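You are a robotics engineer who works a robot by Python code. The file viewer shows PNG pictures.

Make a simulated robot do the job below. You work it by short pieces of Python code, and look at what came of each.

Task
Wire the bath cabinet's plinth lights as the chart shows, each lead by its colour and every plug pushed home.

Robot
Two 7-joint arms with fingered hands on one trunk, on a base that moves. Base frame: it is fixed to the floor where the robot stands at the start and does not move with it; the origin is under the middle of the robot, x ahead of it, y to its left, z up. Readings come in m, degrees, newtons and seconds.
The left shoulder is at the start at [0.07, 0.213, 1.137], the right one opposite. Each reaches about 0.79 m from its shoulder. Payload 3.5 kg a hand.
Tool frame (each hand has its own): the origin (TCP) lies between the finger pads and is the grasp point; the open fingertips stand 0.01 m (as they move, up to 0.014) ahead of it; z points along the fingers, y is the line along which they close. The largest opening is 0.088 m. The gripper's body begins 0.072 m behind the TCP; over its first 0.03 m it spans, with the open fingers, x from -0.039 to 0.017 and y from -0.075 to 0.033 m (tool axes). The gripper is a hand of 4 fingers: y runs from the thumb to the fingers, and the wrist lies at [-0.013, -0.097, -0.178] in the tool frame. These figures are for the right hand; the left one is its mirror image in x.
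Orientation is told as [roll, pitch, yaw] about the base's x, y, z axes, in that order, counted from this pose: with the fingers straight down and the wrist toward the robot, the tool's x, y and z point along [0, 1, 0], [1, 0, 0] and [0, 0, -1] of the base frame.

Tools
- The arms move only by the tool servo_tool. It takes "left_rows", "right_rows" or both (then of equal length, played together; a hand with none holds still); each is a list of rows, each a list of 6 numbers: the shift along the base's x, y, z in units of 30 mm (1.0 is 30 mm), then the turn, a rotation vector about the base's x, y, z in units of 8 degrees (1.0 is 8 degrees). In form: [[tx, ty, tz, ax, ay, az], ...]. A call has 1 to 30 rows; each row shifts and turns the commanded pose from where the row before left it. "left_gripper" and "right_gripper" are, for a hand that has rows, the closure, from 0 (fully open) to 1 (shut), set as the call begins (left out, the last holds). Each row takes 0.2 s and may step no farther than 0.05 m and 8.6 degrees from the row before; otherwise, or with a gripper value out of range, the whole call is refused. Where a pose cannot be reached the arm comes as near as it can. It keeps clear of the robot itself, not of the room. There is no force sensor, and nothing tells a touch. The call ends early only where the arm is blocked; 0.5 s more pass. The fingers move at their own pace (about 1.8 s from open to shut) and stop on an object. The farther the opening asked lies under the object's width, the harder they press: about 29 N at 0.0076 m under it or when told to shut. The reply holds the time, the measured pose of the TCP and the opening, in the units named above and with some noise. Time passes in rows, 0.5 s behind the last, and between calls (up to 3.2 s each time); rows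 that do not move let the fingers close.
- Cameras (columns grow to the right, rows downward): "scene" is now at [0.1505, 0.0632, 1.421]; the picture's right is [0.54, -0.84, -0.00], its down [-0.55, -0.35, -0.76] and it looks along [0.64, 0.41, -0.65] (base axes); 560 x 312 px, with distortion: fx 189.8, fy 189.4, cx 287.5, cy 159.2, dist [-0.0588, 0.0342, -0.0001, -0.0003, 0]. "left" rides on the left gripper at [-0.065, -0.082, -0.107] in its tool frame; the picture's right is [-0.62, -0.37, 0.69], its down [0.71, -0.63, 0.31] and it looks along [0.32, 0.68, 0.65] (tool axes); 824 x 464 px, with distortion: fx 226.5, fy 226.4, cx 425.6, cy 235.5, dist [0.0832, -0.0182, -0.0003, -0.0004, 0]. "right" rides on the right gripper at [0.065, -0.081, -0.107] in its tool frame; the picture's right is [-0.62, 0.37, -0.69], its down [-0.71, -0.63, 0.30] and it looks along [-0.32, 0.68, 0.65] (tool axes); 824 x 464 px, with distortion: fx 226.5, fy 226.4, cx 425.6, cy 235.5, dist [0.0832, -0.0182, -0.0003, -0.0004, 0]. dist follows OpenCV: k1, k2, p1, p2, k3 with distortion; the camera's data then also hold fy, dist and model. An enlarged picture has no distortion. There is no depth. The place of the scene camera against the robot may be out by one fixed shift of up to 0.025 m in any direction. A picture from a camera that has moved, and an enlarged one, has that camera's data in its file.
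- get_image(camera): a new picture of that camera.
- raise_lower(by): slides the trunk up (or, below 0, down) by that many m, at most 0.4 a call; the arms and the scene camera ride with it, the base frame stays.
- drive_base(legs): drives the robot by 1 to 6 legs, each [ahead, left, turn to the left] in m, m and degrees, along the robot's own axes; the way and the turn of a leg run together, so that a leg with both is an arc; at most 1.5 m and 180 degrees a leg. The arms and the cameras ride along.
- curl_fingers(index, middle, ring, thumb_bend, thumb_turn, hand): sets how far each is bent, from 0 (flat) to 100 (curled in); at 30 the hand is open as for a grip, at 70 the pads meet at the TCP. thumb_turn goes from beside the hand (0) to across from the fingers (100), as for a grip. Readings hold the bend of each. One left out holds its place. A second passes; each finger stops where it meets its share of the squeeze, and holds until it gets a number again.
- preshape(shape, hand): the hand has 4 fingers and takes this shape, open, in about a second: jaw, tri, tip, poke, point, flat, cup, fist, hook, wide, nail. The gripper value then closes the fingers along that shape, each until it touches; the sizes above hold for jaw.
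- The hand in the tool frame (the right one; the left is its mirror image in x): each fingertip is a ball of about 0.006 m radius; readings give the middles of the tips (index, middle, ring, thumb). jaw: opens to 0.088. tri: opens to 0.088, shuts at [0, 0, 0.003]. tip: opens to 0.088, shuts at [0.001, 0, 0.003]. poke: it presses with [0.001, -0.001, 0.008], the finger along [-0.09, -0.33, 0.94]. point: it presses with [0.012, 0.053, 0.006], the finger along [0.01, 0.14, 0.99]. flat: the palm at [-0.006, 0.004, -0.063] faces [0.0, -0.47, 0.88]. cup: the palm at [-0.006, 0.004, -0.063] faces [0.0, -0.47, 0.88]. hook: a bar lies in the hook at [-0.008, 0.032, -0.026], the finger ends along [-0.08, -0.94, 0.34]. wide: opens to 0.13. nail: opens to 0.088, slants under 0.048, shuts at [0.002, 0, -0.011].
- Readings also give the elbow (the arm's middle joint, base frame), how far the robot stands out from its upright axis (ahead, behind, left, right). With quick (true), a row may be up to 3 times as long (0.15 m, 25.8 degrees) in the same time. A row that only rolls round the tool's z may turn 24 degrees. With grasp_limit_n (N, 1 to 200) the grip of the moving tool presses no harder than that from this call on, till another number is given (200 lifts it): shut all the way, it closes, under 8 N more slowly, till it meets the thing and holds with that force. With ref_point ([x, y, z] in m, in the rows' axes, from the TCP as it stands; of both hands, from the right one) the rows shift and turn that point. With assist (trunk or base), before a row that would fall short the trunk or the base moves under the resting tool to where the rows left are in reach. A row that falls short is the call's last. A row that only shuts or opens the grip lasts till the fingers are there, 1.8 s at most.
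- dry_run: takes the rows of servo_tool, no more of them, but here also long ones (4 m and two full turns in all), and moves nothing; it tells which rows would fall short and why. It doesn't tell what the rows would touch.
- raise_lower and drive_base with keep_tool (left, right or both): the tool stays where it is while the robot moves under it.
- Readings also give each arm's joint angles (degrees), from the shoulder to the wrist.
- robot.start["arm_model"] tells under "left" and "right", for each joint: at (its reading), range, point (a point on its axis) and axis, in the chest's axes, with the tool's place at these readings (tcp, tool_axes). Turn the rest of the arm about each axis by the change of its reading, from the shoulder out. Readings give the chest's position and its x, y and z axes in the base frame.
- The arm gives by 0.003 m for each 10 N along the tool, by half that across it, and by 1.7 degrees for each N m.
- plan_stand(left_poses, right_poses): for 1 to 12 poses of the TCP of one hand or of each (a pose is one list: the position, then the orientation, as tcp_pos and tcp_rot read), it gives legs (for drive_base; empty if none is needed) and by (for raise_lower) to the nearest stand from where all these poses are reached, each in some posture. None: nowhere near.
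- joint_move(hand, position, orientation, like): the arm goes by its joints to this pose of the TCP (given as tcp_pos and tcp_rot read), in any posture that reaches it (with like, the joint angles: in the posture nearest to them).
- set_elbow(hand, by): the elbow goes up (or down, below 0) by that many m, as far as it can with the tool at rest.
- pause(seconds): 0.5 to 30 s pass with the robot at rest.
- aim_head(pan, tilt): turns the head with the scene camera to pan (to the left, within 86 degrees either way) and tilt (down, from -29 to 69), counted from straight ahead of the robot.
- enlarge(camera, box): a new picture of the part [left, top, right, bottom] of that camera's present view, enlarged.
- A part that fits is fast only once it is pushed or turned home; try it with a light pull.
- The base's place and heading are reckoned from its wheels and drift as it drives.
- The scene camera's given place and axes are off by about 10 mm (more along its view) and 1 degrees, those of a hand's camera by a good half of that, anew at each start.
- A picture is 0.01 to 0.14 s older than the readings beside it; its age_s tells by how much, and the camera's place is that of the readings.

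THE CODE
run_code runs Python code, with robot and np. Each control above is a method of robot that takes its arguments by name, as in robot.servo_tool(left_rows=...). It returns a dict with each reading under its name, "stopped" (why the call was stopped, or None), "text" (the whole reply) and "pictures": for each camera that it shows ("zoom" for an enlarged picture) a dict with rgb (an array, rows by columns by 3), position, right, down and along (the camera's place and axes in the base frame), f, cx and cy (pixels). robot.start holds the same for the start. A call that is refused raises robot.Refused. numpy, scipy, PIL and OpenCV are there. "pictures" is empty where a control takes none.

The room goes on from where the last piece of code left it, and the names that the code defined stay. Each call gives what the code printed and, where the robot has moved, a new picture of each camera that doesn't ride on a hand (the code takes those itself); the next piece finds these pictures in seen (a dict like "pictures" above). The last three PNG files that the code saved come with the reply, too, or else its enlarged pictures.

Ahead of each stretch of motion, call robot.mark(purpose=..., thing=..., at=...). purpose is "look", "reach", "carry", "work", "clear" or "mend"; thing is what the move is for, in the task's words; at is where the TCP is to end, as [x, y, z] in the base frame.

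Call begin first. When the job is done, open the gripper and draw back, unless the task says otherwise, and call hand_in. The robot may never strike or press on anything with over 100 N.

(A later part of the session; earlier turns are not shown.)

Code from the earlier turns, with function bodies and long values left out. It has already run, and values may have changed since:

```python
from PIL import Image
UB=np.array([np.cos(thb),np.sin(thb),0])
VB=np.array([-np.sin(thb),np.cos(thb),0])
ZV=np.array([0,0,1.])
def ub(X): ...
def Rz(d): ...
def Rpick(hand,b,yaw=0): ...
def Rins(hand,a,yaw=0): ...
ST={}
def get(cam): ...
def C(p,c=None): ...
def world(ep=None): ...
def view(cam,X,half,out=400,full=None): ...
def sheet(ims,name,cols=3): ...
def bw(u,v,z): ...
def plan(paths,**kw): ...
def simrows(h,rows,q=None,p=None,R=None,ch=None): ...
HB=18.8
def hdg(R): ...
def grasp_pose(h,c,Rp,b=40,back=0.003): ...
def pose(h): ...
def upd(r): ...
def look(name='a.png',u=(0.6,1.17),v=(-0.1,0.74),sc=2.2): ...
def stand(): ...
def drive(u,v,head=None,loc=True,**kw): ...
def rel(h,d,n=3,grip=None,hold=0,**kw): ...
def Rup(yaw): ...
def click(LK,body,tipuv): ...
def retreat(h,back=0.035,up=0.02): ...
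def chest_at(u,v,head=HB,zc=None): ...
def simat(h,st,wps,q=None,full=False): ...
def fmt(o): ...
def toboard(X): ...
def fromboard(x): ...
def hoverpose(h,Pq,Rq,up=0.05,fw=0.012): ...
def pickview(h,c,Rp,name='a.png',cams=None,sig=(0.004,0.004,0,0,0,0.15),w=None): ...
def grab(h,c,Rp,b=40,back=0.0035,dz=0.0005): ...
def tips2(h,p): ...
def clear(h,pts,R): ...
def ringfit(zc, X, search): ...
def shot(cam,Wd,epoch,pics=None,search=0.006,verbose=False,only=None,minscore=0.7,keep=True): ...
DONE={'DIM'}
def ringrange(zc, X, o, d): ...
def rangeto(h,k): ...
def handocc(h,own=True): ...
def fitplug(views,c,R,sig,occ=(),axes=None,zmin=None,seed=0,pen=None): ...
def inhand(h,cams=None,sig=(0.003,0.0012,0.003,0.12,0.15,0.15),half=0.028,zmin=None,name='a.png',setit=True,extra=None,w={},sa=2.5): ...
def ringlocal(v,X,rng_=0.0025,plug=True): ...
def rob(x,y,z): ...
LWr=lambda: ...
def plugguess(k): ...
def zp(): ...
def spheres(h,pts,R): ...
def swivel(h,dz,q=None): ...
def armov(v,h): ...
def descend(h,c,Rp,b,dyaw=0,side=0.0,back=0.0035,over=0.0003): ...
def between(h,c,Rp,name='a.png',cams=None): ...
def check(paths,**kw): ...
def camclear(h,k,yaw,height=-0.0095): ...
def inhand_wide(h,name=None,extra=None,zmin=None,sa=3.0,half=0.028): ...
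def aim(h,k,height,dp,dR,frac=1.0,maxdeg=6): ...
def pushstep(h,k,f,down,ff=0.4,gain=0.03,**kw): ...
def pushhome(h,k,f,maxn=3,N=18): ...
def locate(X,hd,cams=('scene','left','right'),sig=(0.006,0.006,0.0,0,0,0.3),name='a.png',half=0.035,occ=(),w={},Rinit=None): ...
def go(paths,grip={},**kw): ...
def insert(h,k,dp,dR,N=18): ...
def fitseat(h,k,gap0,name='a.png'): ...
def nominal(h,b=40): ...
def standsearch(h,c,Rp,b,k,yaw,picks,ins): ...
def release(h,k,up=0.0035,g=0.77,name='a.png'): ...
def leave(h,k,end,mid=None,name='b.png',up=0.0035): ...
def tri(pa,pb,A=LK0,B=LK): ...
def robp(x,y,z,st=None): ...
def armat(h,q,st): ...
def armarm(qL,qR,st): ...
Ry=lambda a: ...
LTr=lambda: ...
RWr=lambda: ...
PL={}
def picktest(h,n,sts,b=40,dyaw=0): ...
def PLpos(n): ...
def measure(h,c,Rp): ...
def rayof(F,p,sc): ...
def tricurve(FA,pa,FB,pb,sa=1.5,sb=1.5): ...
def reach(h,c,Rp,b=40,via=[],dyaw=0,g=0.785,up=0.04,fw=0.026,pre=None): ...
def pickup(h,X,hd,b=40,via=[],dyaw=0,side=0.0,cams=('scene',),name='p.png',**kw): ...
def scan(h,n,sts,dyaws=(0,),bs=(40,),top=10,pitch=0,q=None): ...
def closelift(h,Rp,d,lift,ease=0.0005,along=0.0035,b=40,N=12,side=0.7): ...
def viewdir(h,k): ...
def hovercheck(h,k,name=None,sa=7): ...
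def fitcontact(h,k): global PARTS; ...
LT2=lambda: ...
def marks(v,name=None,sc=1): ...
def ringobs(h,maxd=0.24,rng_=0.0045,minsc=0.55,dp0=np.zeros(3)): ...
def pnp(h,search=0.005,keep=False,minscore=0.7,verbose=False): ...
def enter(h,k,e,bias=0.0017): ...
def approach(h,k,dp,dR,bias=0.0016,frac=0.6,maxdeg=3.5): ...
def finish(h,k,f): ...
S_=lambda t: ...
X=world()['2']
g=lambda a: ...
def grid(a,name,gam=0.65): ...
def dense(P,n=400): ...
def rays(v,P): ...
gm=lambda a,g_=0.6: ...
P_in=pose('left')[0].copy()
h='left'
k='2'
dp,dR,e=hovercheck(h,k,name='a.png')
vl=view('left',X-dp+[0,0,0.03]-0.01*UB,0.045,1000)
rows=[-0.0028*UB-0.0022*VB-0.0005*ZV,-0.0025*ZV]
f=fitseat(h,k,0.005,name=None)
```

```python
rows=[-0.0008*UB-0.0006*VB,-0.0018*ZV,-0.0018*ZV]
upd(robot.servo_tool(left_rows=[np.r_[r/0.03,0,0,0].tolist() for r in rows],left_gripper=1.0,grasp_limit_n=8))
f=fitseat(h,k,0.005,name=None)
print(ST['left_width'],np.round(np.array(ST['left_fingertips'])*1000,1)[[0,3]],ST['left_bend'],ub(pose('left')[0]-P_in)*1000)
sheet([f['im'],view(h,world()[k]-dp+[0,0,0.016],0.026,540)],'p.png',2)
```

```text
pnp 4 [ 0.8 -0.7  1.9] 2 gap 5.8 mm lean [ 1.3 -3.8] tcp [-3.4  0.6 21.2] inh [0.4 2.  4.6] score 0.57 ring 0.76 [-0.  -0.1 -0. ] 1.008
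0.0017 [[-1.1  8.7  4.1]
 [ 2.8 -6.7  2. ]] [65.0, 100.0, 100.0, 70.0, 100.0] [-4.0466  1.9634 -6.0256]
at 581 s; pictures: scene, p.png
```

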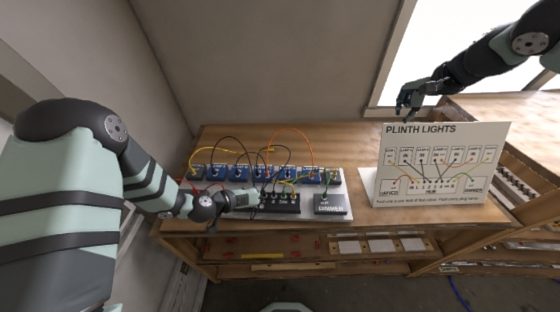

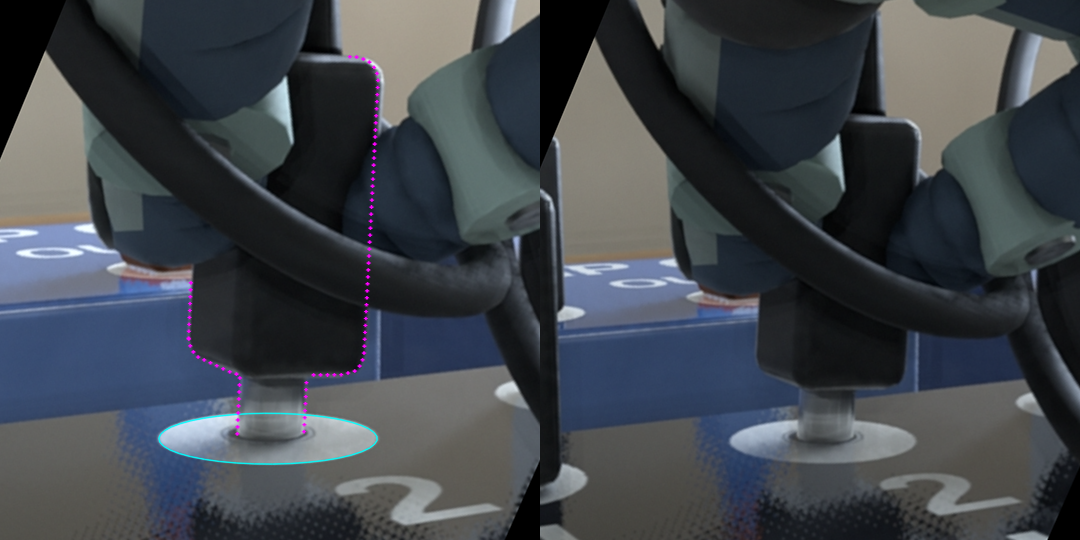

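```python
robot.mark(purpose='mend',thing='black plug in HUB 2, grip higher',at=(pose(h)[0]+0.004*ZV).tolist())
rows=[0.0015*ZV,0.0015*ZV,0.003*ZV]
upd(robot.servo_tool(left_rows=[np.r_[r/0.03,0,0,0].tolist() for r in rows],left_gripper=0.79))
f=fitseat(h,k,0.005,name=None)
print(ST['left_width'],np.round(np.array(ST['left_fingertips'])*1000,1)[[0,3]],ST['left_bend'],ub(pose('left')[0]-P_in)*1000)
sheet([f['im'],view(h,world()[k]-dp+[0,0,0.016],0.026,540)],'p.png',2)
```

```text
pnp 4 [-0.7 -2.1  1.6] 2 gap 5.6 mm lean [1.7 0.5] tcp [-2.4  2.2 23.3] inh [-1.8  2.1  5.4] score 0.66 ring 0.77 [-0.1 -0.3 -0. ] 1.008
0.0172 [[ -0.8  14.2   3.3]
 [ -0.3 -15.6   3.3]] [62.0, 93.0, 95.0, 62.0, 100.0] [-1.1243  4.5412 -3.6607]
at 582 s; pictures: scene, p.png
```

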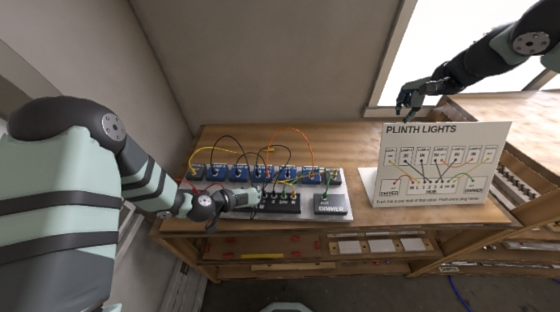

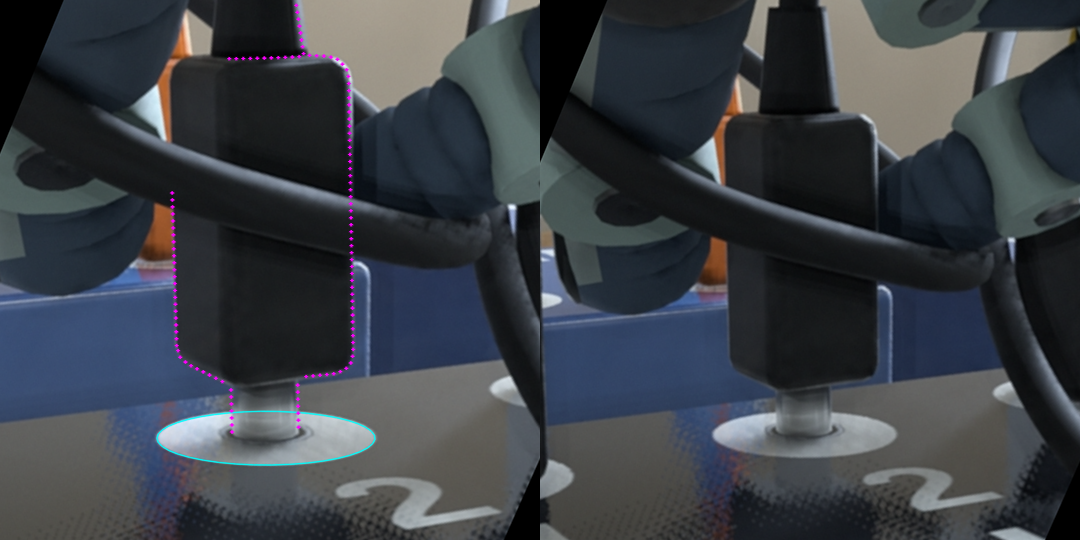

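```python
robot.mark(purpose='work',thing='black plug home into HUB 2',at=(X+[0,0,0.019]).tolist())
rel(h,0.003*ZV-0.0014*VB,1)
rel(h,np.zeros(3),1,grip=1.0,hold=0,grasp_limit_n=16)
f=fitseat(h,k,0.005,name=None); ims=[f['im']]
print(ST['left_width'],np.round(np.array(ST['left_fingertips'])*1000,1)[[0,3]],ST['left_bend'])
if f['score']>0.45 and np.linalg.norm(f['lean'])<0.1:
    f=pushstep(h,k,f,0.004); ims.append(f['im'])
    print(ST['left_width'],np.round(np.array(ST['left_fingertips'])*1000,1)[[0,3]],ST['left_bend'])
sheet(ims,'p.png',len(ims))
```

```text
pnp 5 [-0.7 -0.9  1.5] 2 gap 5.7 mm lean [ 1.1 -3.2] tcp [-3.1 -0.3 26.6] inh [-4.1  1.   7.8] score 0.59 ring 0.78 [-0.  -0.1  0. ] 1.008
0.0159 [[-2.2 11.   2.2]
 [ 0.7 -8.2  1. ]] [67.0, 99.0, 100.0, 65.0, 100.0]
  step [-0.1  2.7 -4. ]
pnp 4 [-0.2 -1.5  1.9] 2 gap 5.7 mm lean [ 1.8 -2.5] tcp [-3.5  0.7 25.4] inh [-2.8  1.7  7.5] score 0.59 ring 0.77 [-0.  -0.2  0.1] 1.004
0.012 [[-0.3 11.2  2.9]
 [ 1.2 -8.4  1.4]] [65.0, 100.0, 100.0, 66.0, 100.0]
at 585 s; pictures: scene, p.png
```

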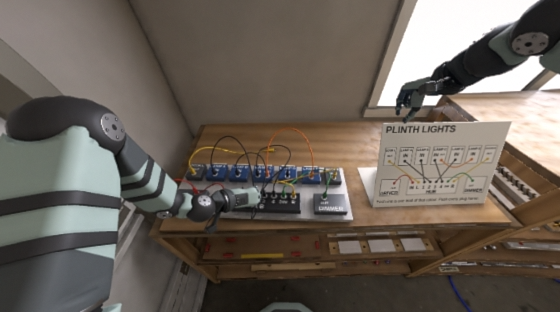

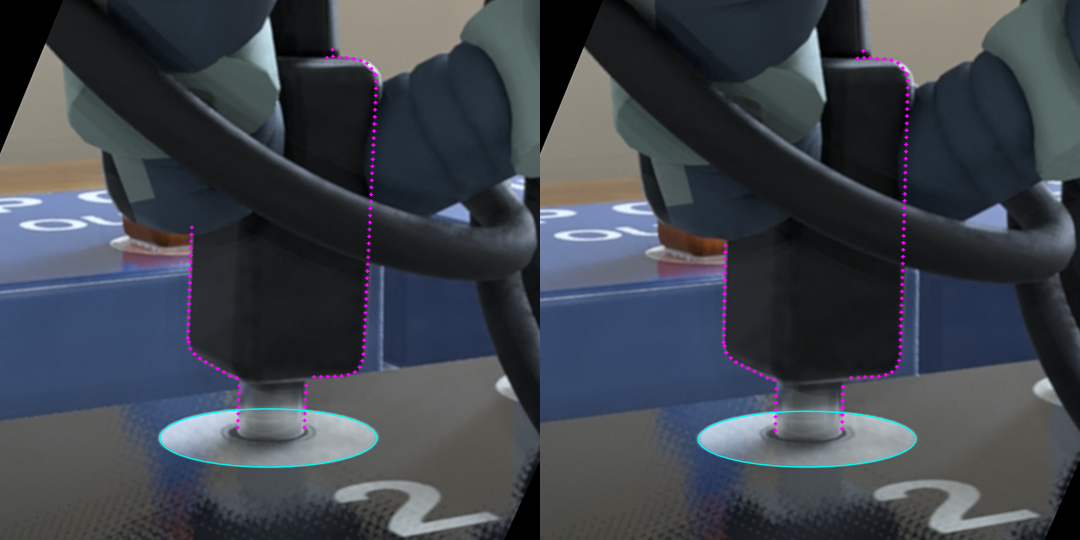

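```python
f=pushstep(h,k,f,0.0035,ff=0.25,gain=0.02,left_gripper=1.0,grasp_limit_n=18); ims=[f['im']]
print(ST['left_width'],np.round(np.array(ST['left_fingertips'])*1000,1)[[0,3]],ST['left_bend'])
sheet(ims,'p.png',len(ims))
```

```text
step [-0.3  1.3 -3.5]
pnp 4 [ 0.7 -1.9  1.4] 2 gap 4.8 mm lean [ 1.2 -3.2] tcp [-4.4  1.5 24.1] inh [-2.   2.6  7.8] score 0.59 ring 0.76 [-0.  -0.1  0. ] 1.008
0.0099 [[-0.6 11.7  3.4]
 [ 0.2 -7.   0.7]] [65.0, 100.0, 100.0, 67.0, 100.0]
at 586 s; pictures: scene, p.png
```

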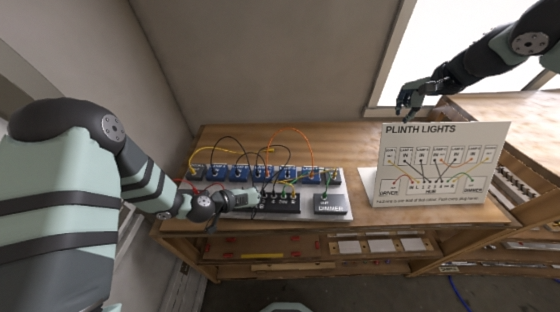

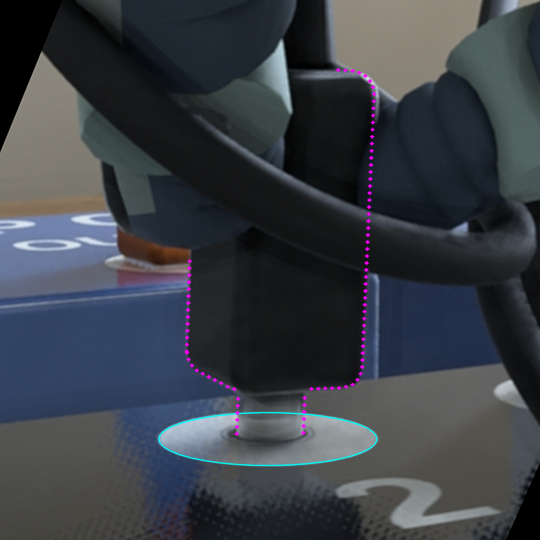

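```python
f=pushstep(h,k,f,0.003,ff=0.3,gain=0.02); ims=[f['im']]
print(ST['left_width'],np.round(np.array(ST['left_fingertips'])*1000,1)[[0,3]],ST['left_bend'])
if f['gap']>0.0008 and np.linalg.norm(f['lean'])<0.1 and f['score']>0.45:
    f=pushstep(h,k,f,0.0025,ff=0.3,gain=0.02); ims.append(f['im'])
    print(ST['left_width'],np.round(np.array(ST['left_fingertips'])*1000,1)[[0,3]],ST['left_bend'])
sheet(ims,'p.png',len(ims))
```

```text
step [-0.1  1.8 -3. ]
pnp 4 [ 0.8 -1.2  1.6] 2 gap 1.3 mm lean [ 2.3 -0.1] tcp [-3.8  3.  20.8] inh [-2.3  3.   7.8] score 0.63 ring 0.75 [-0.  -0.1  0. ] 1.004
0.0105 [[ 0.2 12.4  2.8]
 [ 0.2 -7.   0.7]] [64.0, 100.0, 100.0, 68.0, 100.0]
  step [-0.6  0.6 -2.5]
pnp 4 [ 0.8 -1.2  2.1] 2 gap 0.3 mm lean [ 1.7 -0.6] tcp [-4.5  3.3 19.5] inh [-1.8  3.4  7.9] score 0.64 ring 0.74 [-0.  -0.1  0. ] 1.004
0.0106 [[ 0.2 12.4  2.8]
 [ 1.8 -6.3  0.4]] [64.0, 100.0, 100.0, 68.0, 100.0]
at 587 s; pictures: scene, p.png
```

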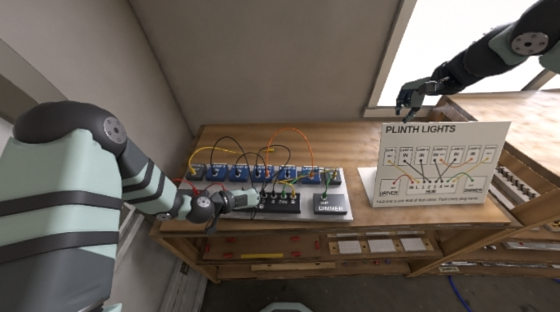

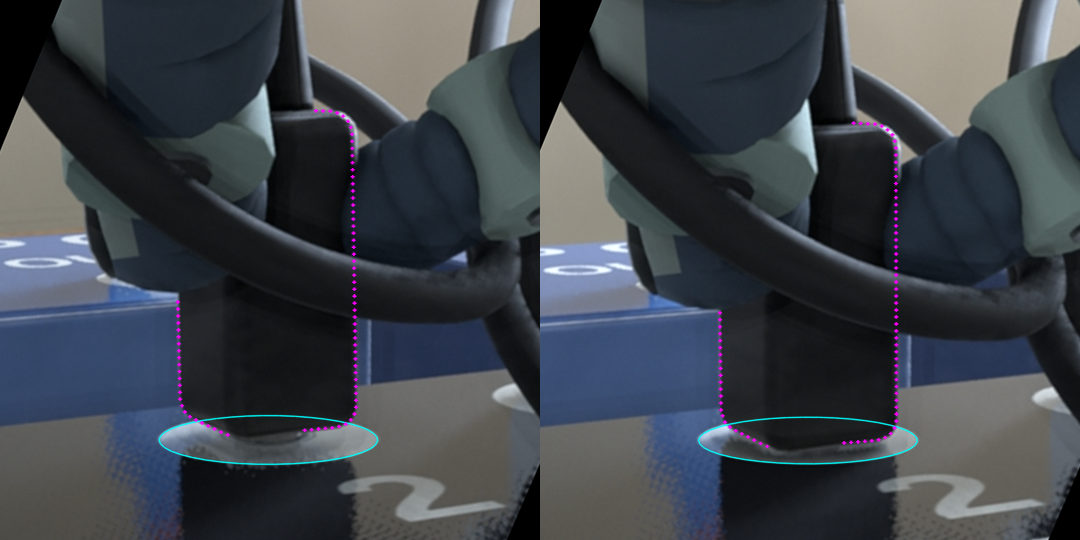

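```python
f=release(h,k,up=0.005,name='a.png')
print(PL['yelR'],ub(PLpos('yelR')[0]) if isinstance(PLpos('yelR'),tuple) else PLpos('yelR'))
```

```text
pnp 4 [ 0.7 -1.5  1.7] 2 gap 0.3 mm lean [2.1 0.4] tcp [-3.5  3.4 18.1] inh [-1.2  3.2  6.4] score 0.67 ring 0.75 [-0.  -0.2  0. ] 1.004
(array([ 0.2301, -0.0125, -0.042 ]), np.float64(-65.40222835141576)) [0.9409 0.4056 0.8168]
at 588 s; pictures: scene, a.png
```

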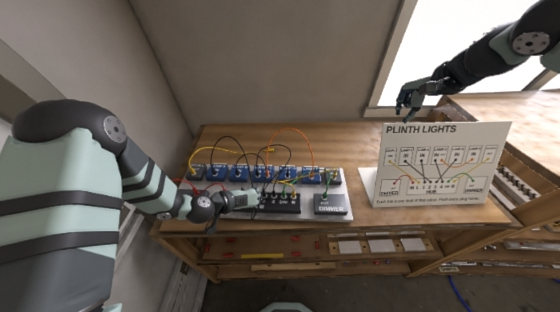

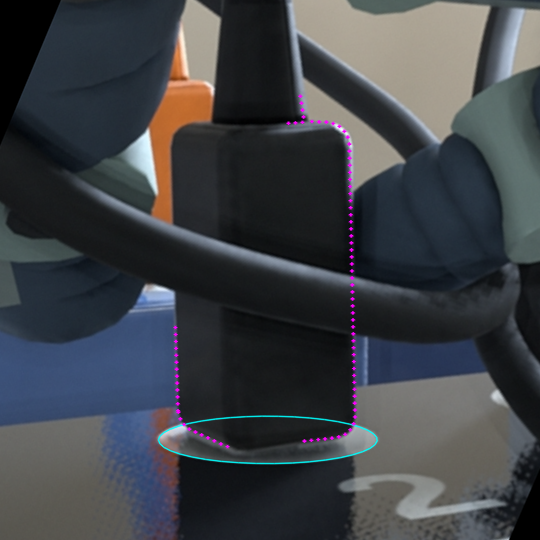

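```python
DONE.add('2')
LK=look('b.png')
Xy,hdy=PLpos('yelR'); cY,RY=locate(Xy,hdy,('scene',),name='a.png')
print(stand())
standsearch('left',cY,RY,40,'L',90,[tuple(stand()),(0.19,0.34,HB),(0.21,0.33,HB),(0.23,0.34,HB),(0.25,0.35,HB)],[None,(0.17,0.36,HB)])
```

```text
plug [0.9438 0.4065 0.8168] heading vs bench -84.8 pitch 0.0 roll 0.0 score 0.54 ['scene']
[ 0.1724  0.3266 19.1   ]
(np.float64(0.17235167220819464), np.float64(0.32658215059466894), np.float64(19.1)) FAIL32 q4= 23 w0.20 c0.40 b0.02 ez1.07
(0.19, 0.34, 18.8) FAIL15 q4= 20 w0.18 c0.40 b0.02 ez1.06
(0.21, 0.33, 18.8) m21 q4= 23 w0.16 c0.40 b0.02 ez1.06
     None m10 q4=134 w0.09 c0.40 b0.10 ez1.33 | m16 q4=128 w0.07 c0.46 b0.03 ez1.26
     (0.17, 0.36, 18.8) m18 q4=126 w0.10 c0.43 b0.10 ez1.33 | m24 q4=120 w0.09 c0.46 b0.03 ez1.26
(0.23, 0.34, 18.8) m33 q4= 42 w0.14 c0.40 b0.02 ez1.10
     None m 5 q4=139 w0.06 c0.40 b0.10 ez1.33 | m12 q4=132 w0.04 c0.46 b0.03 ez1.25
     (0.17, 0.36, 18.8) m18 q4=126 w0.10 c0.42 b0.09 ez1.33 | m24 q4=120 w0.08 c0.46 b0.03 ez1.26
(0.25, 0.35, 18.8) m35 q4= 54 w0.13 c0.40 b0.02 ez1.13
     None FAIL4 q4=143 w0.05 c0.40 b0.10 ez1.33 | m 7 q4=137 w0.04 c0.46 b0.03 ez1.24
     (0.17, 0.36, 18.8) m18 q4=126 w0.09 c0.41 b0.08 ez1.33 | m24 q4=120 w0.08 c0.46 b0.03 ez1.26
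at 588 s; pictures: b.png, a.png
```

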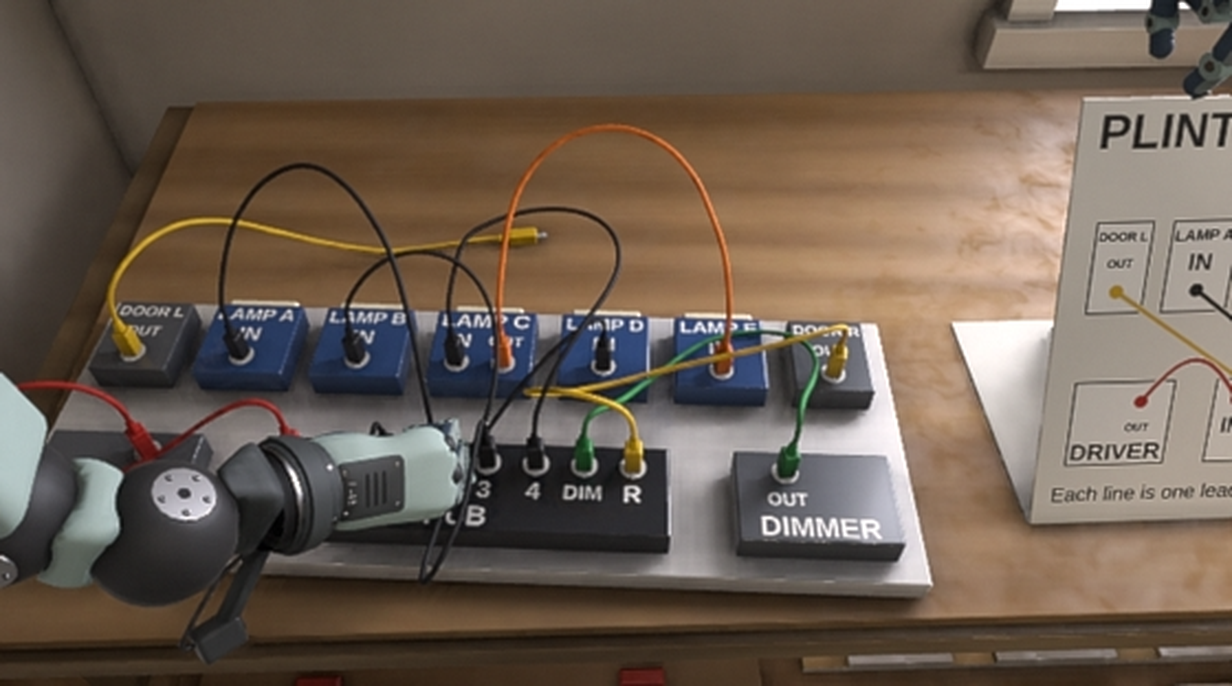

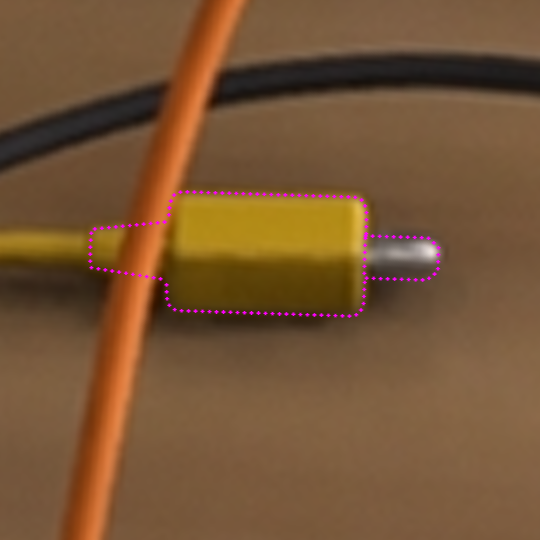

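```python
standsearch('left',cY,RY,40,'L',90,[(0.215,0.32,HB),(0.215,0.30,HB),(0.22,0.31,HB),(0.22,0.33,HB-6),(0.215,0.35,HB-10),(0.22,0.31,HB+6)],[None])
# A-2 arch from the scene view, assumed in the vertical plane through both plugs
pts=np.array([(232,310),(223,260),(240,200),(270,172),(305,164),(340,180),(375,225),(400,280),(420,350),(428,410)],float)/2.2
A_,B_=world()['A'],world()['2']; n_=np.cross(B_-A_,ZV); 
dd=rays(LK,pts); ARCH=LK['position']+dd*((A_-LK['position'])@n_/(dd@n_))[:,None]
print(np.array([ub(p) for p in ARCH]).round(3))
```

```text
(0.215, 0.32, 18.8) m28 q4= 30 w0.16 c0.40 b0.02 ez1.08
     None m 9 q4=135 w0.09 c0.40 b0.10 ez1.33 | m16 q4=128 w0.06 c0.46 b0.03 ez1.26
(0.215, 0.3, 18.8) m27 q4= 29 w0.17 c0.40 b0.02 ez1.08
     None m11 q4=133 w0.10 c0.40 b0.10 ez1.33 | m17 q4=127 w0.07 c0.46 b0.03 ez1.26
(0.22, 0.31, 18.8) m33 q4= 35 w0.16 c0.40 b0.02 ez1.09
     None m 9 q4=135 w0.09 c0.40 b0.10 ez1.33 | m15 q4=129 w0.06 c0.46 b0.03 ez1.26
(0.22, 0.33, 12.8) m42 q4= 49 w0.15 c0.40 b0.02 ez1.12
     None m 3 q4=141 w0.06 c0.40 b0.10 ez1.33 | m10 q4=134 w0.04 c0.46 b0.03 ez1.25
(0.215, 0.35, 8.8) m45 q4= 54 w0.14 c0.40 b0.02 ez1.13
     None FAIL2 q4=143 w0.05 c0.40 b0.10 ez1.33 | m 7 q4=136 w0.03 c0.46 b0.03 ez1.24
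(0.22, 0.31, 24.8) FAIL7 q4= 11 w0.18 c0.40 b0.02 ez1.05
[[0.76  0.597 0.917]
 [0.752 0.584 0.976]
 [0.731 0.546 1.05 ]
 [0.712 0.513 1.088]
 [0.697 0.486 1.107]
 [0.685 0.465 1.106]
 [0.676 0.449 1.082]
 [0.671 0.441 1.045]
 [0.669 0.438 0.985]
 [0.672 0.442 0.92 ]]
at 588 s; pictures: none, as the robot has not moved
```

```python
Pq,Rq=grasp_pose('left',cY,RY,40)
p0,R0=pose('left')
W1=bw(0.70,0.46,1.19)
path=[(p0-0.004*UB+0.018*ZV,R0,1.5),(p0-0.024*UB+0.045*ZV,R0),(p0-0.04*UB+0.13*ZV,R0),(bw(0.63,0.46,1.13),Rins('left',15,HB-45)),(W1,Rpick('left',25,HB))]
print(check({'left':path}))
```

```text
left n 25 err 0.0215 margin 1 end q [164. -14. -26.  98. -54. -21.  35.] {'wall': 0.145, 'back': 0.454, 'chart': 0.401, 'board': 0.039}
arm-arm 0.285 | every row is in reach | OK
True
at 588 s; pictures: scene
```

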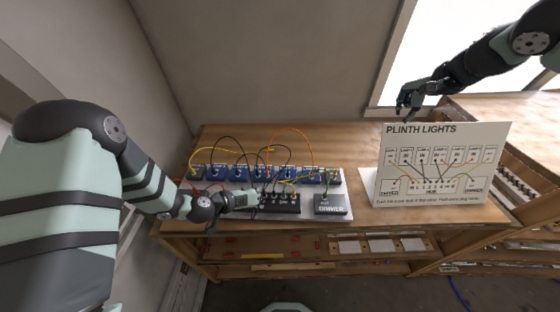

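```python
base=[(p0-0.004*UB+0.018*ZV,R0,1.5),(p0-0.024*UB+0.045*ZV,R0),(p0-0.035*UB+0.13*ZV,R0)]
for w,W in [((bw(0.645,0.43,1.12),Rins('left',25,HB-55)),(bw(0.75,0.43,1.19),Rpick('left',20,HB))),
            ((bw(0.645,0.41,1.13),Rins('left',35,HB-65)),(bw(0.76,0.42,1.19),Rpick('left',10,HB-10))),
            ((bw(0.65,0.40,1.13),Rins('left',20,HB-55)),(bw(0.76,0.41,1.18),Rpick('left',25,HB)))]:
    o=simat('left',tuple(stand()),[x[:2] for x in base+[w,W]]); print(fmt(o)); print([x['q'].round().tolist() for x in o[-3:]])
```

```text
m20 q4=124 w0.14 c0.40 b0.04 ez1.28 | m13 q4=131 w0.14 c0.40 b0.06 ez1.31 | m 6 q4=138 w0.15 c0.41 b0.09 ez1.38 | FAIL25 q4=116 w0.18 c0.41 b0.17 ez1.41 | FAIL22 q4= 85 w0.22 c0.41 b0.29 ez1.40
[[151.0, 8.0, -10.0, 138.0, -48.0, 19.0, -124.0], [169.0, -22.0, -16.0, 116.0, -48.0, -9.0, -40.0], [159.0, -8.0, -10.0, 85.0, -34.0, -30.0, 33.0]]
m20 q4=124 w0.14 c0.40 b0.04 ez1.28 | m13 q4=131 w0.14 c0.40 b0.06 ez1.31 | m 6 q4=138 w0.15 c0.41 b0.09 ez1.38 | FAIL37 q4=118 w0.18 c0.39 b0.17 ez1.41 | FAIL35 q4= 77 w0.22 c0.39 b0.30 ez1.39
[[151.0, 8.0, -10.0, 138.0, -48.0, 19.0, -124.0], [169.0, -22.0, -15.0, 118.0, -51.0, -3.0, -54.0], [156.0, -9.0, -7.0, 77.0, -32.0, -37.0, 23.0]]
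m20 q4=124 w0.14 c0.40 b0.04 ez1.28 | m13 q4=131 w0.14 c0.40 b0.06 ez1.31 | m 6 q4=138 w0.15 c0.41 b0.09 ez1.38 | FAIL19 q4=109 w0.18 c0.38 b0.17 ez1.41 | FAIL16 q4= 85 w0.22 c0.38 b0.30 ez1.40
[[151.0, 8.0, -10.0, 138.0, -48.0, 19.0, -124.0], [169.0, -22.0, -12.0, 109.0, -47.0, -15.0, -30.0], [156.0, -7.0, -7.0, 85.0, -33.0, -27.0, 35.0]]
at 588 s; pictures: none, as the robot has not moved
```

```python
base=[(p0-0.004*UB+0.018*ZV,R0,1.5),(p0-0.024*UB+0.045*ZV,R0),(p0-0.035*UB+0.11*ZV,R0)]
cands=[[(bw(0.645,0.405,1.075),Rins('left',30,HB-70)),(bw(0.71,0.375,1.115),Rpick('left',15,HB-25)),(bw(0.80,0.39,1.13),Rq)],
       [(bw(0.645,0.40,1.075),Rz(HB-60)@Rpick('left',-15,0)),(bw(0.71,0.37,1.11),Rpick('left',25,HB-15)),(bw(0.80,0.39,1.125),Rq)]]
for c_ in cands:
    o=simat('left',tuple(stand()),[x[:2] for x in base+c_]); print(fmt(o[2:])); print([x['q'].round().tolist() for x in o[-3:]]); check({'left':base+c_})
```

```text
m 7 q4=137 w0.15 c0.41 b0.09 ez1.37 | m 1 q4=124 w0.17 c0.38 b0.15 ez1.41 | m14 q4= 94 w0.22 c0.37 b0.24 ez1.39 | m24 q4= 85 w0.21 c0.37 b0.28 ez1.37
[[169.0, -22.0, -9.0, 124.0, -46.0, 2.0, -57.0], [156.0, -8.0, -3.0, 94.0, -37.0, -23.0, 10.0], [146.0, 1.0, 1.0, 85.0, -27.0, -13.0, 37.0]]
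left n 27 err 0.0012 margin 1 end q [147.   0.   0.  86. -28. -13.  37.] {'wall': 0.144, 'back': 0.357, 'chart': 0.366, 'board': 0.039}
arm-arm 0.264 | every row is in reach | OK
m 7 q4=137 w0.15 c0.41 b0.09 ez1.37 | m 3 q4=117 w0.17 c0.38 b0.15 ez1.42 | m14 q4=100 w0.21 c0.37 b0.24 ez1.40 | m25 q4= 87 w0.18 c0.37 b0.27 ez1.37
[[167.0, -9.0, 1.0, 117.0, -31.0, -12.0, -43.0], [156.0, 2.0, 8.0, 100.0, -23.0, -20.0, 13.0], [145.0, 7.0, 10.0, 87.0, -17.0, -15.0, 30.0]]
left n 27 err 0.0001 margin 2 end q [146.   6.   9.  87. -19. -14.  31.] {'wall': 0.145, 'back': 0.357, 'chart': 0.369, 'board': 0.039}
arm-arm 0.265 | every row is in reach | OK
at 588 s; pictures: scene
```

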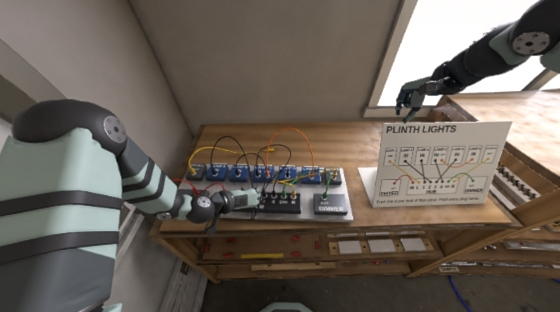

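```python
robot.mark(purpose='clear',thing='black plug in HUB 2',at=base[2][0].tolist())
go({'left':base[:2]+[(p0-0.032*UB+0.085*ZV,R0)]})
vl=view('left',X+[0,0,0.04],0.075,900); Image.fromarray(gm(vl['rgb'],0.75)).save('a.png')
vs=view('scene',X+[0,0,0.04],0.12,700); Image.fromarray(gm(vs['rgb'],0.75)).save('b.png')
```

```text
left n 5 err 0.0002 margin 8 end q [ 141.   11.   -9.  136.  -51.   24. -133.] {'wall': 0.145, 'back': 0.53, 'chart': 0.401, 'board': 0.039}
arm-arm 0.31 | every row is in reach | OK
at 589 s; pictures: scene, a.png, b.png
```

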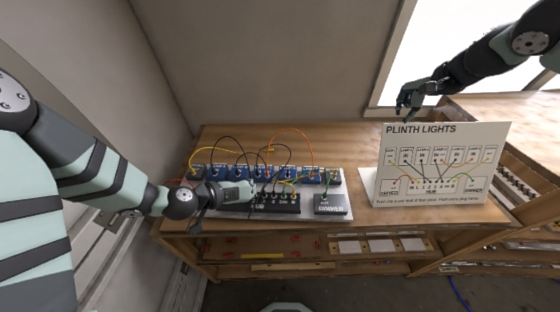

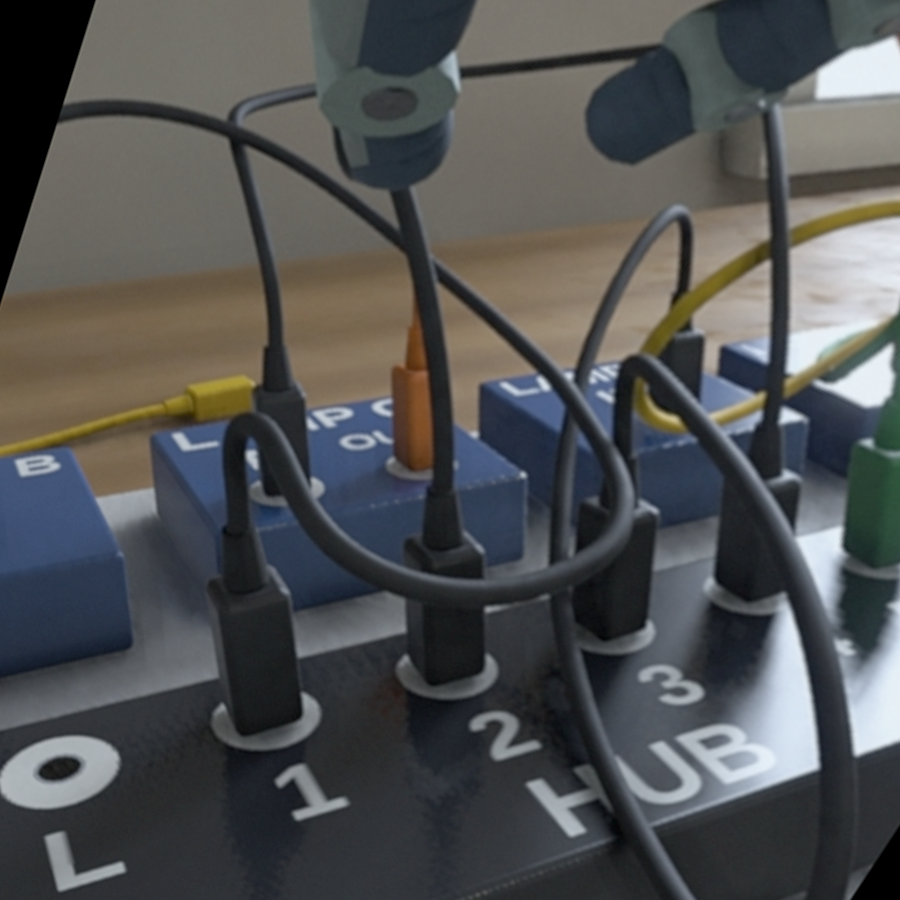

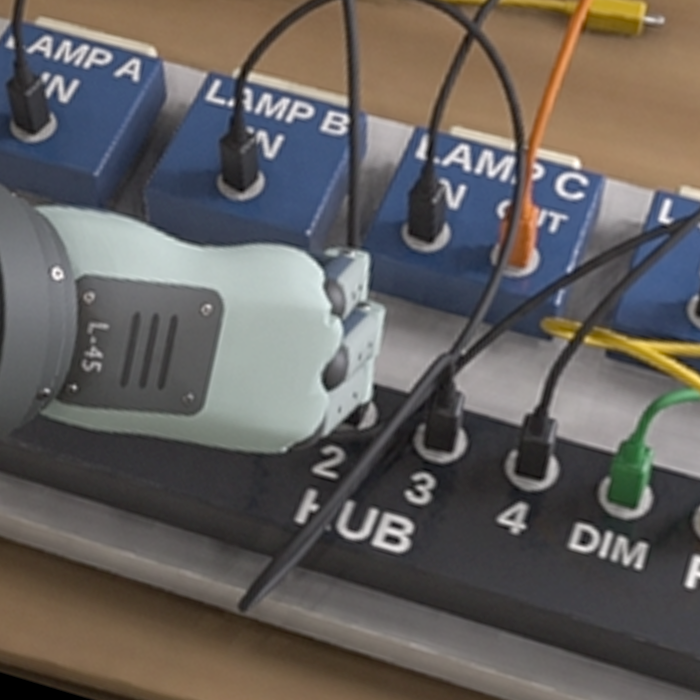

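```python
robot.mark(purpose='reach',thing='loose yellow plug of the DOOR L lead',at=Pq.tolist())
go({'left':cands[1]})
drive(0.218,0.31,HB,loc=False)
LK=look('a.png')
vL=view('scene',world()['L'],0.03,540); i1=marks(vL)
vl=view('left',cY,0.2,700)
Image.fromarray(i1).save('b.png')
if vl is not None: Image.fromarray(marks(vl)).save('c.png')
print(ub(pose('left')[0]),ub(pose('right')[0]))
```

```text
left n 23 err 0.0001 margin 2 end q [146.   7.   9.  87. -18. -14.  30.] {'wall': 0.161, 'back': 0.357, 'chart': 0.369, 'board': 0.124}
arm-arm 0.264 | every row is in reach | OK
stand [ 0.223  0.311 19.   ] 595.7
[0.8478 0.3694 1.1262] [0.7789 0.0115 1.1509]
at 596 s; pictures: scene, a.png, b.png, c.png
```

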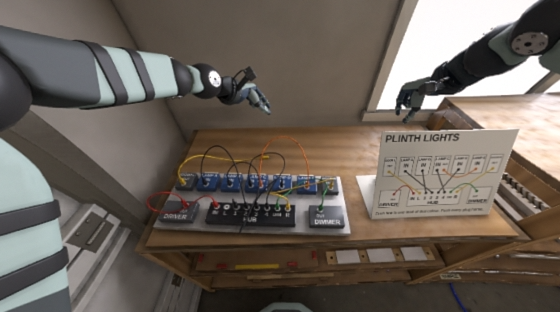

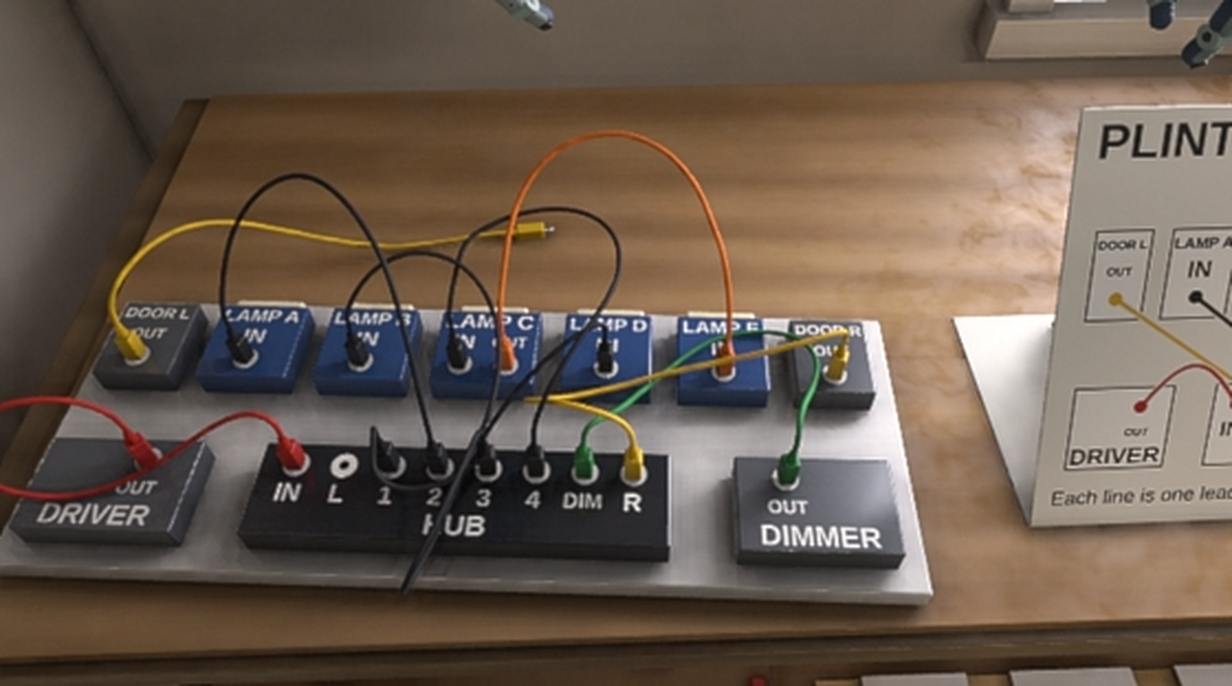

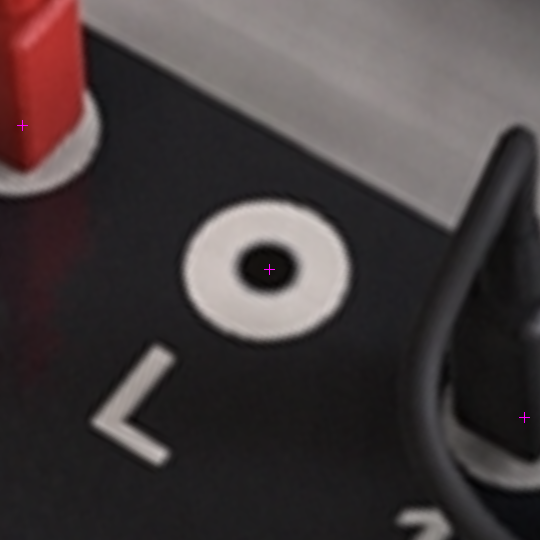

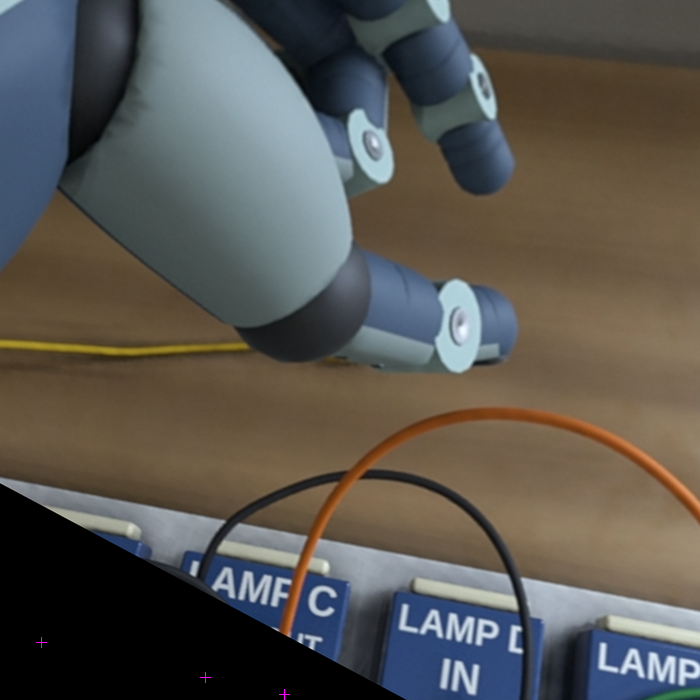

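```python
cY,RY=locate(cY,hdg(RY),('scene',),name='b.png')
full=C(get('left')); Image.fromarray(full['rgb']).resize((1648,928),Image.LANCZOS).save('a.png')
pts=np.array([(232,315),(223,260),(236,210),(262,182),(295,174),(335,190),(372,235),(398,290),(418,360),(430,420)],float)/2.2
dd=rays(LK,pts); A_,B_=world()['A'],world()['2']; ARCH2=LK['position']+dd*((A_-LK['position'])@n_/(dd@n_))[:,None]
print(np.array([ub(p) for p in ARCH2]).round(3))
Pq,Rq=grasp_pose('left',cY,RY,40)
rows=plan({'left':[(Pq+0.16*ZV+0.03*UB,Rq),(Pq+0.075*ZV+0.015*UB,Rq),(Pq,Rq)]})['left']; s_=simrows('left',rows)
print(np.array([ub(p) for p in s_[-1][2]]).round(3))
```

```text
plug [0.9446 0.4072 0.8168] heading vs bench -84.0 pitch 0.0 roll 0.0 score 0.55 ['scene']
[[0.76  0.598 0.919]
 [0.748 0.576 0.992]
 [0.727 0.539 1.06 ]
 [0.708 0.506 1.099]
 [0.693 0.479 1.12 ]
 [0.679 0.455 1.122]
 [0.67  0.44  1.099]
 [0.667 0.433 1.06 ]
 [0.667 0.434 0.996]
 [0.67  0.438 0.926]]
[[0.292 0.454 1.14 ]
 [0.292 0.521 1.14 ]
 [0.38  0.533 1.134]
 [0.583 0.553 1.092]
 [0.778 0.557 0.983]
 [0.835 0.528 0.95 ]
 [0.871 0.503 0.916]
 [0.944 0.414 0.822]]
at 596 s; pictures: b.png, a.png
```

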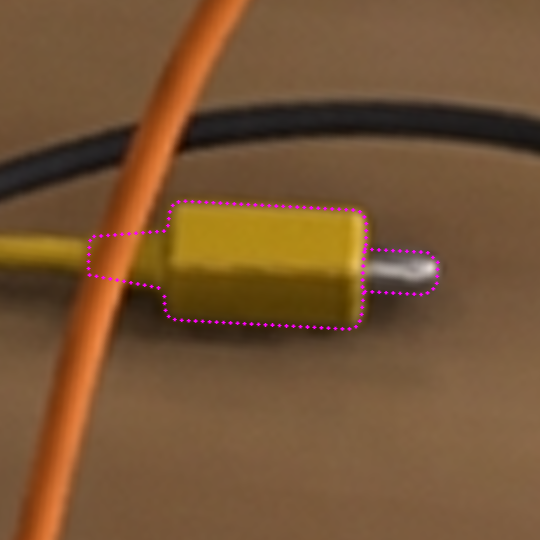

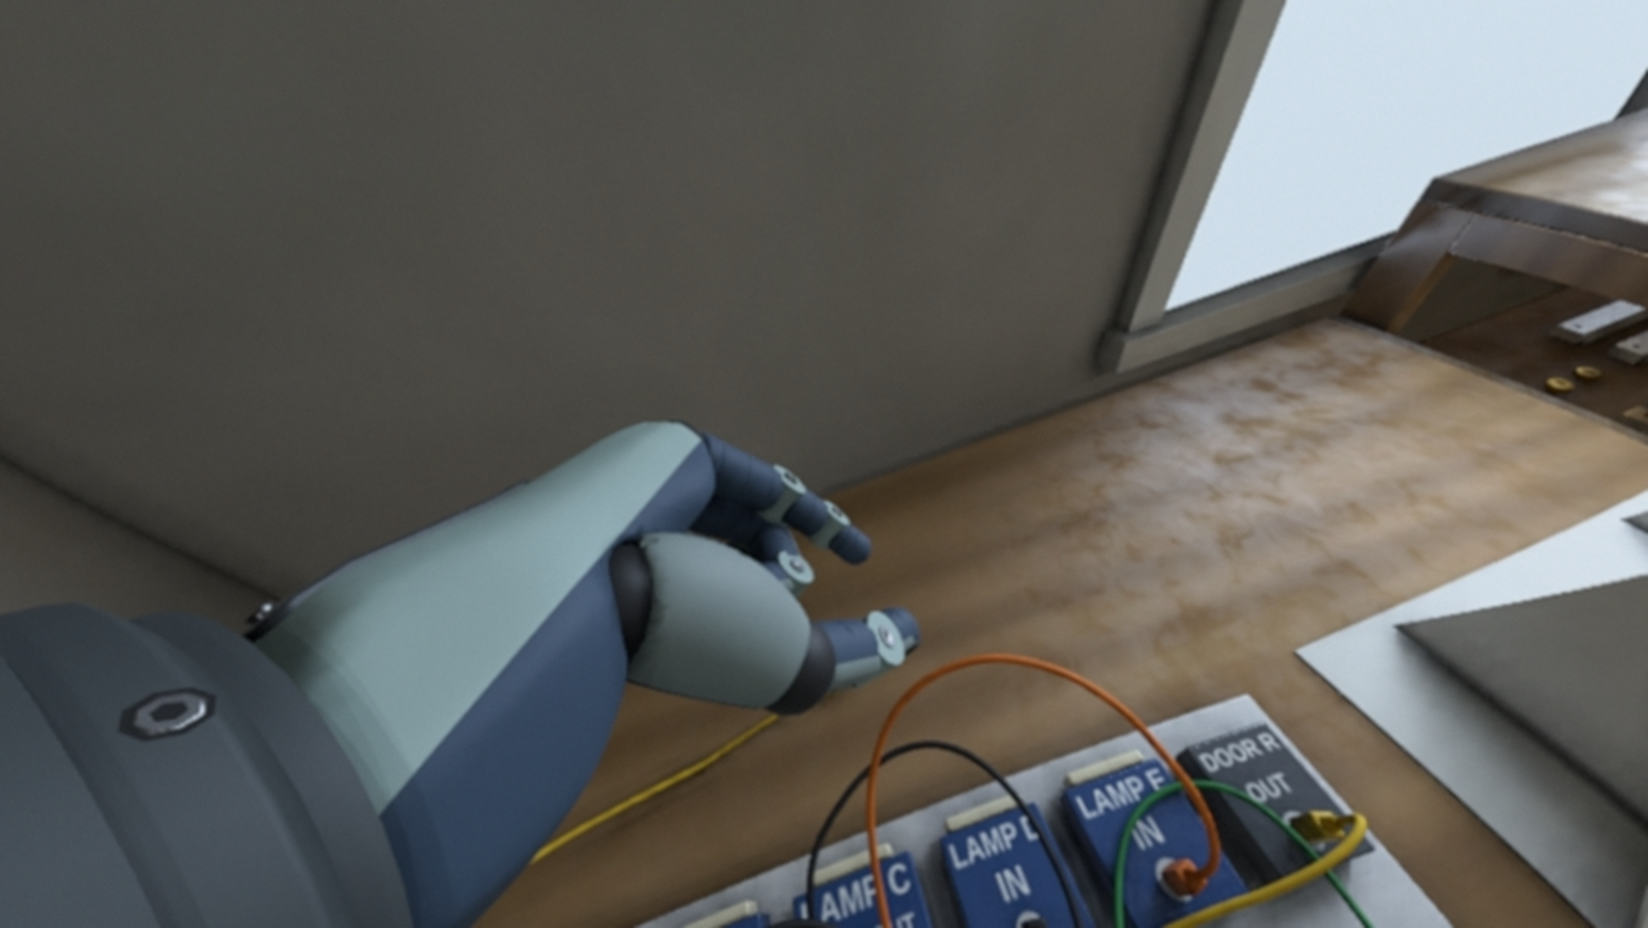

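```python
h='left'
robot.mark(purpose='reach',thing='loose yellow plug of the DOOR L lead',at=Pq.tolist())
out=pickup(h,cY,hdg(RY),40,via=[(bw(0.92,0.385,1.09),Rq)],cams=(),pre=[0.16*ZV+0.02*UB,0.075*ZV+0.012*UB])
print(out)
LK=look('b.png')
```

```text
left n 14 err 0.0002 margin 26 end q [ 86.   7.  12.  33. -24. -12.  22.] {'wall': 0.191, 'back': 0.194, 'chart': 0.387, 'board': 0.018}
arm-arm 0.299 | every row is in reach | OK
plug [0.9412 0.4064 0.8168] heading vs bench -83.7 pitch 0.0 roll 0.0 score 0.64 ['left']
plug [0.9445 0.4055 0.8116] heading vs bench -84.1 pitch 0.0 roll 0.0 score 0.65 ['left']
left rows 6 err mm [2.9 0.5 2.6] deg [-0.3 -0.5 -0.1] w 0.0178 q [87.0, 7.8, 13.3, 35.7, -24.0, -11.0, 19.9] elbow [0.58 0.56 1.1 ]
plug [0.9473 0.4061 0.8153] heading vs bench -84.1 pitch 0.0 roll 0.0 score 0.65 ['left']
plug centre from pinch: along 3.0 side 1.5 up -1.3 tcp above plug z 4.6
(array([[ 0.4179,  0.9085,  0.    ],
       [-0.9085,  0.4179,  0.    ],
       [ 0.    ,  0.    ,  1.    ]]), array([ 0.003 ,  0.0015, -0.0013]))
at 600 s; pictures: scene, a.png, p.png, b.png
```

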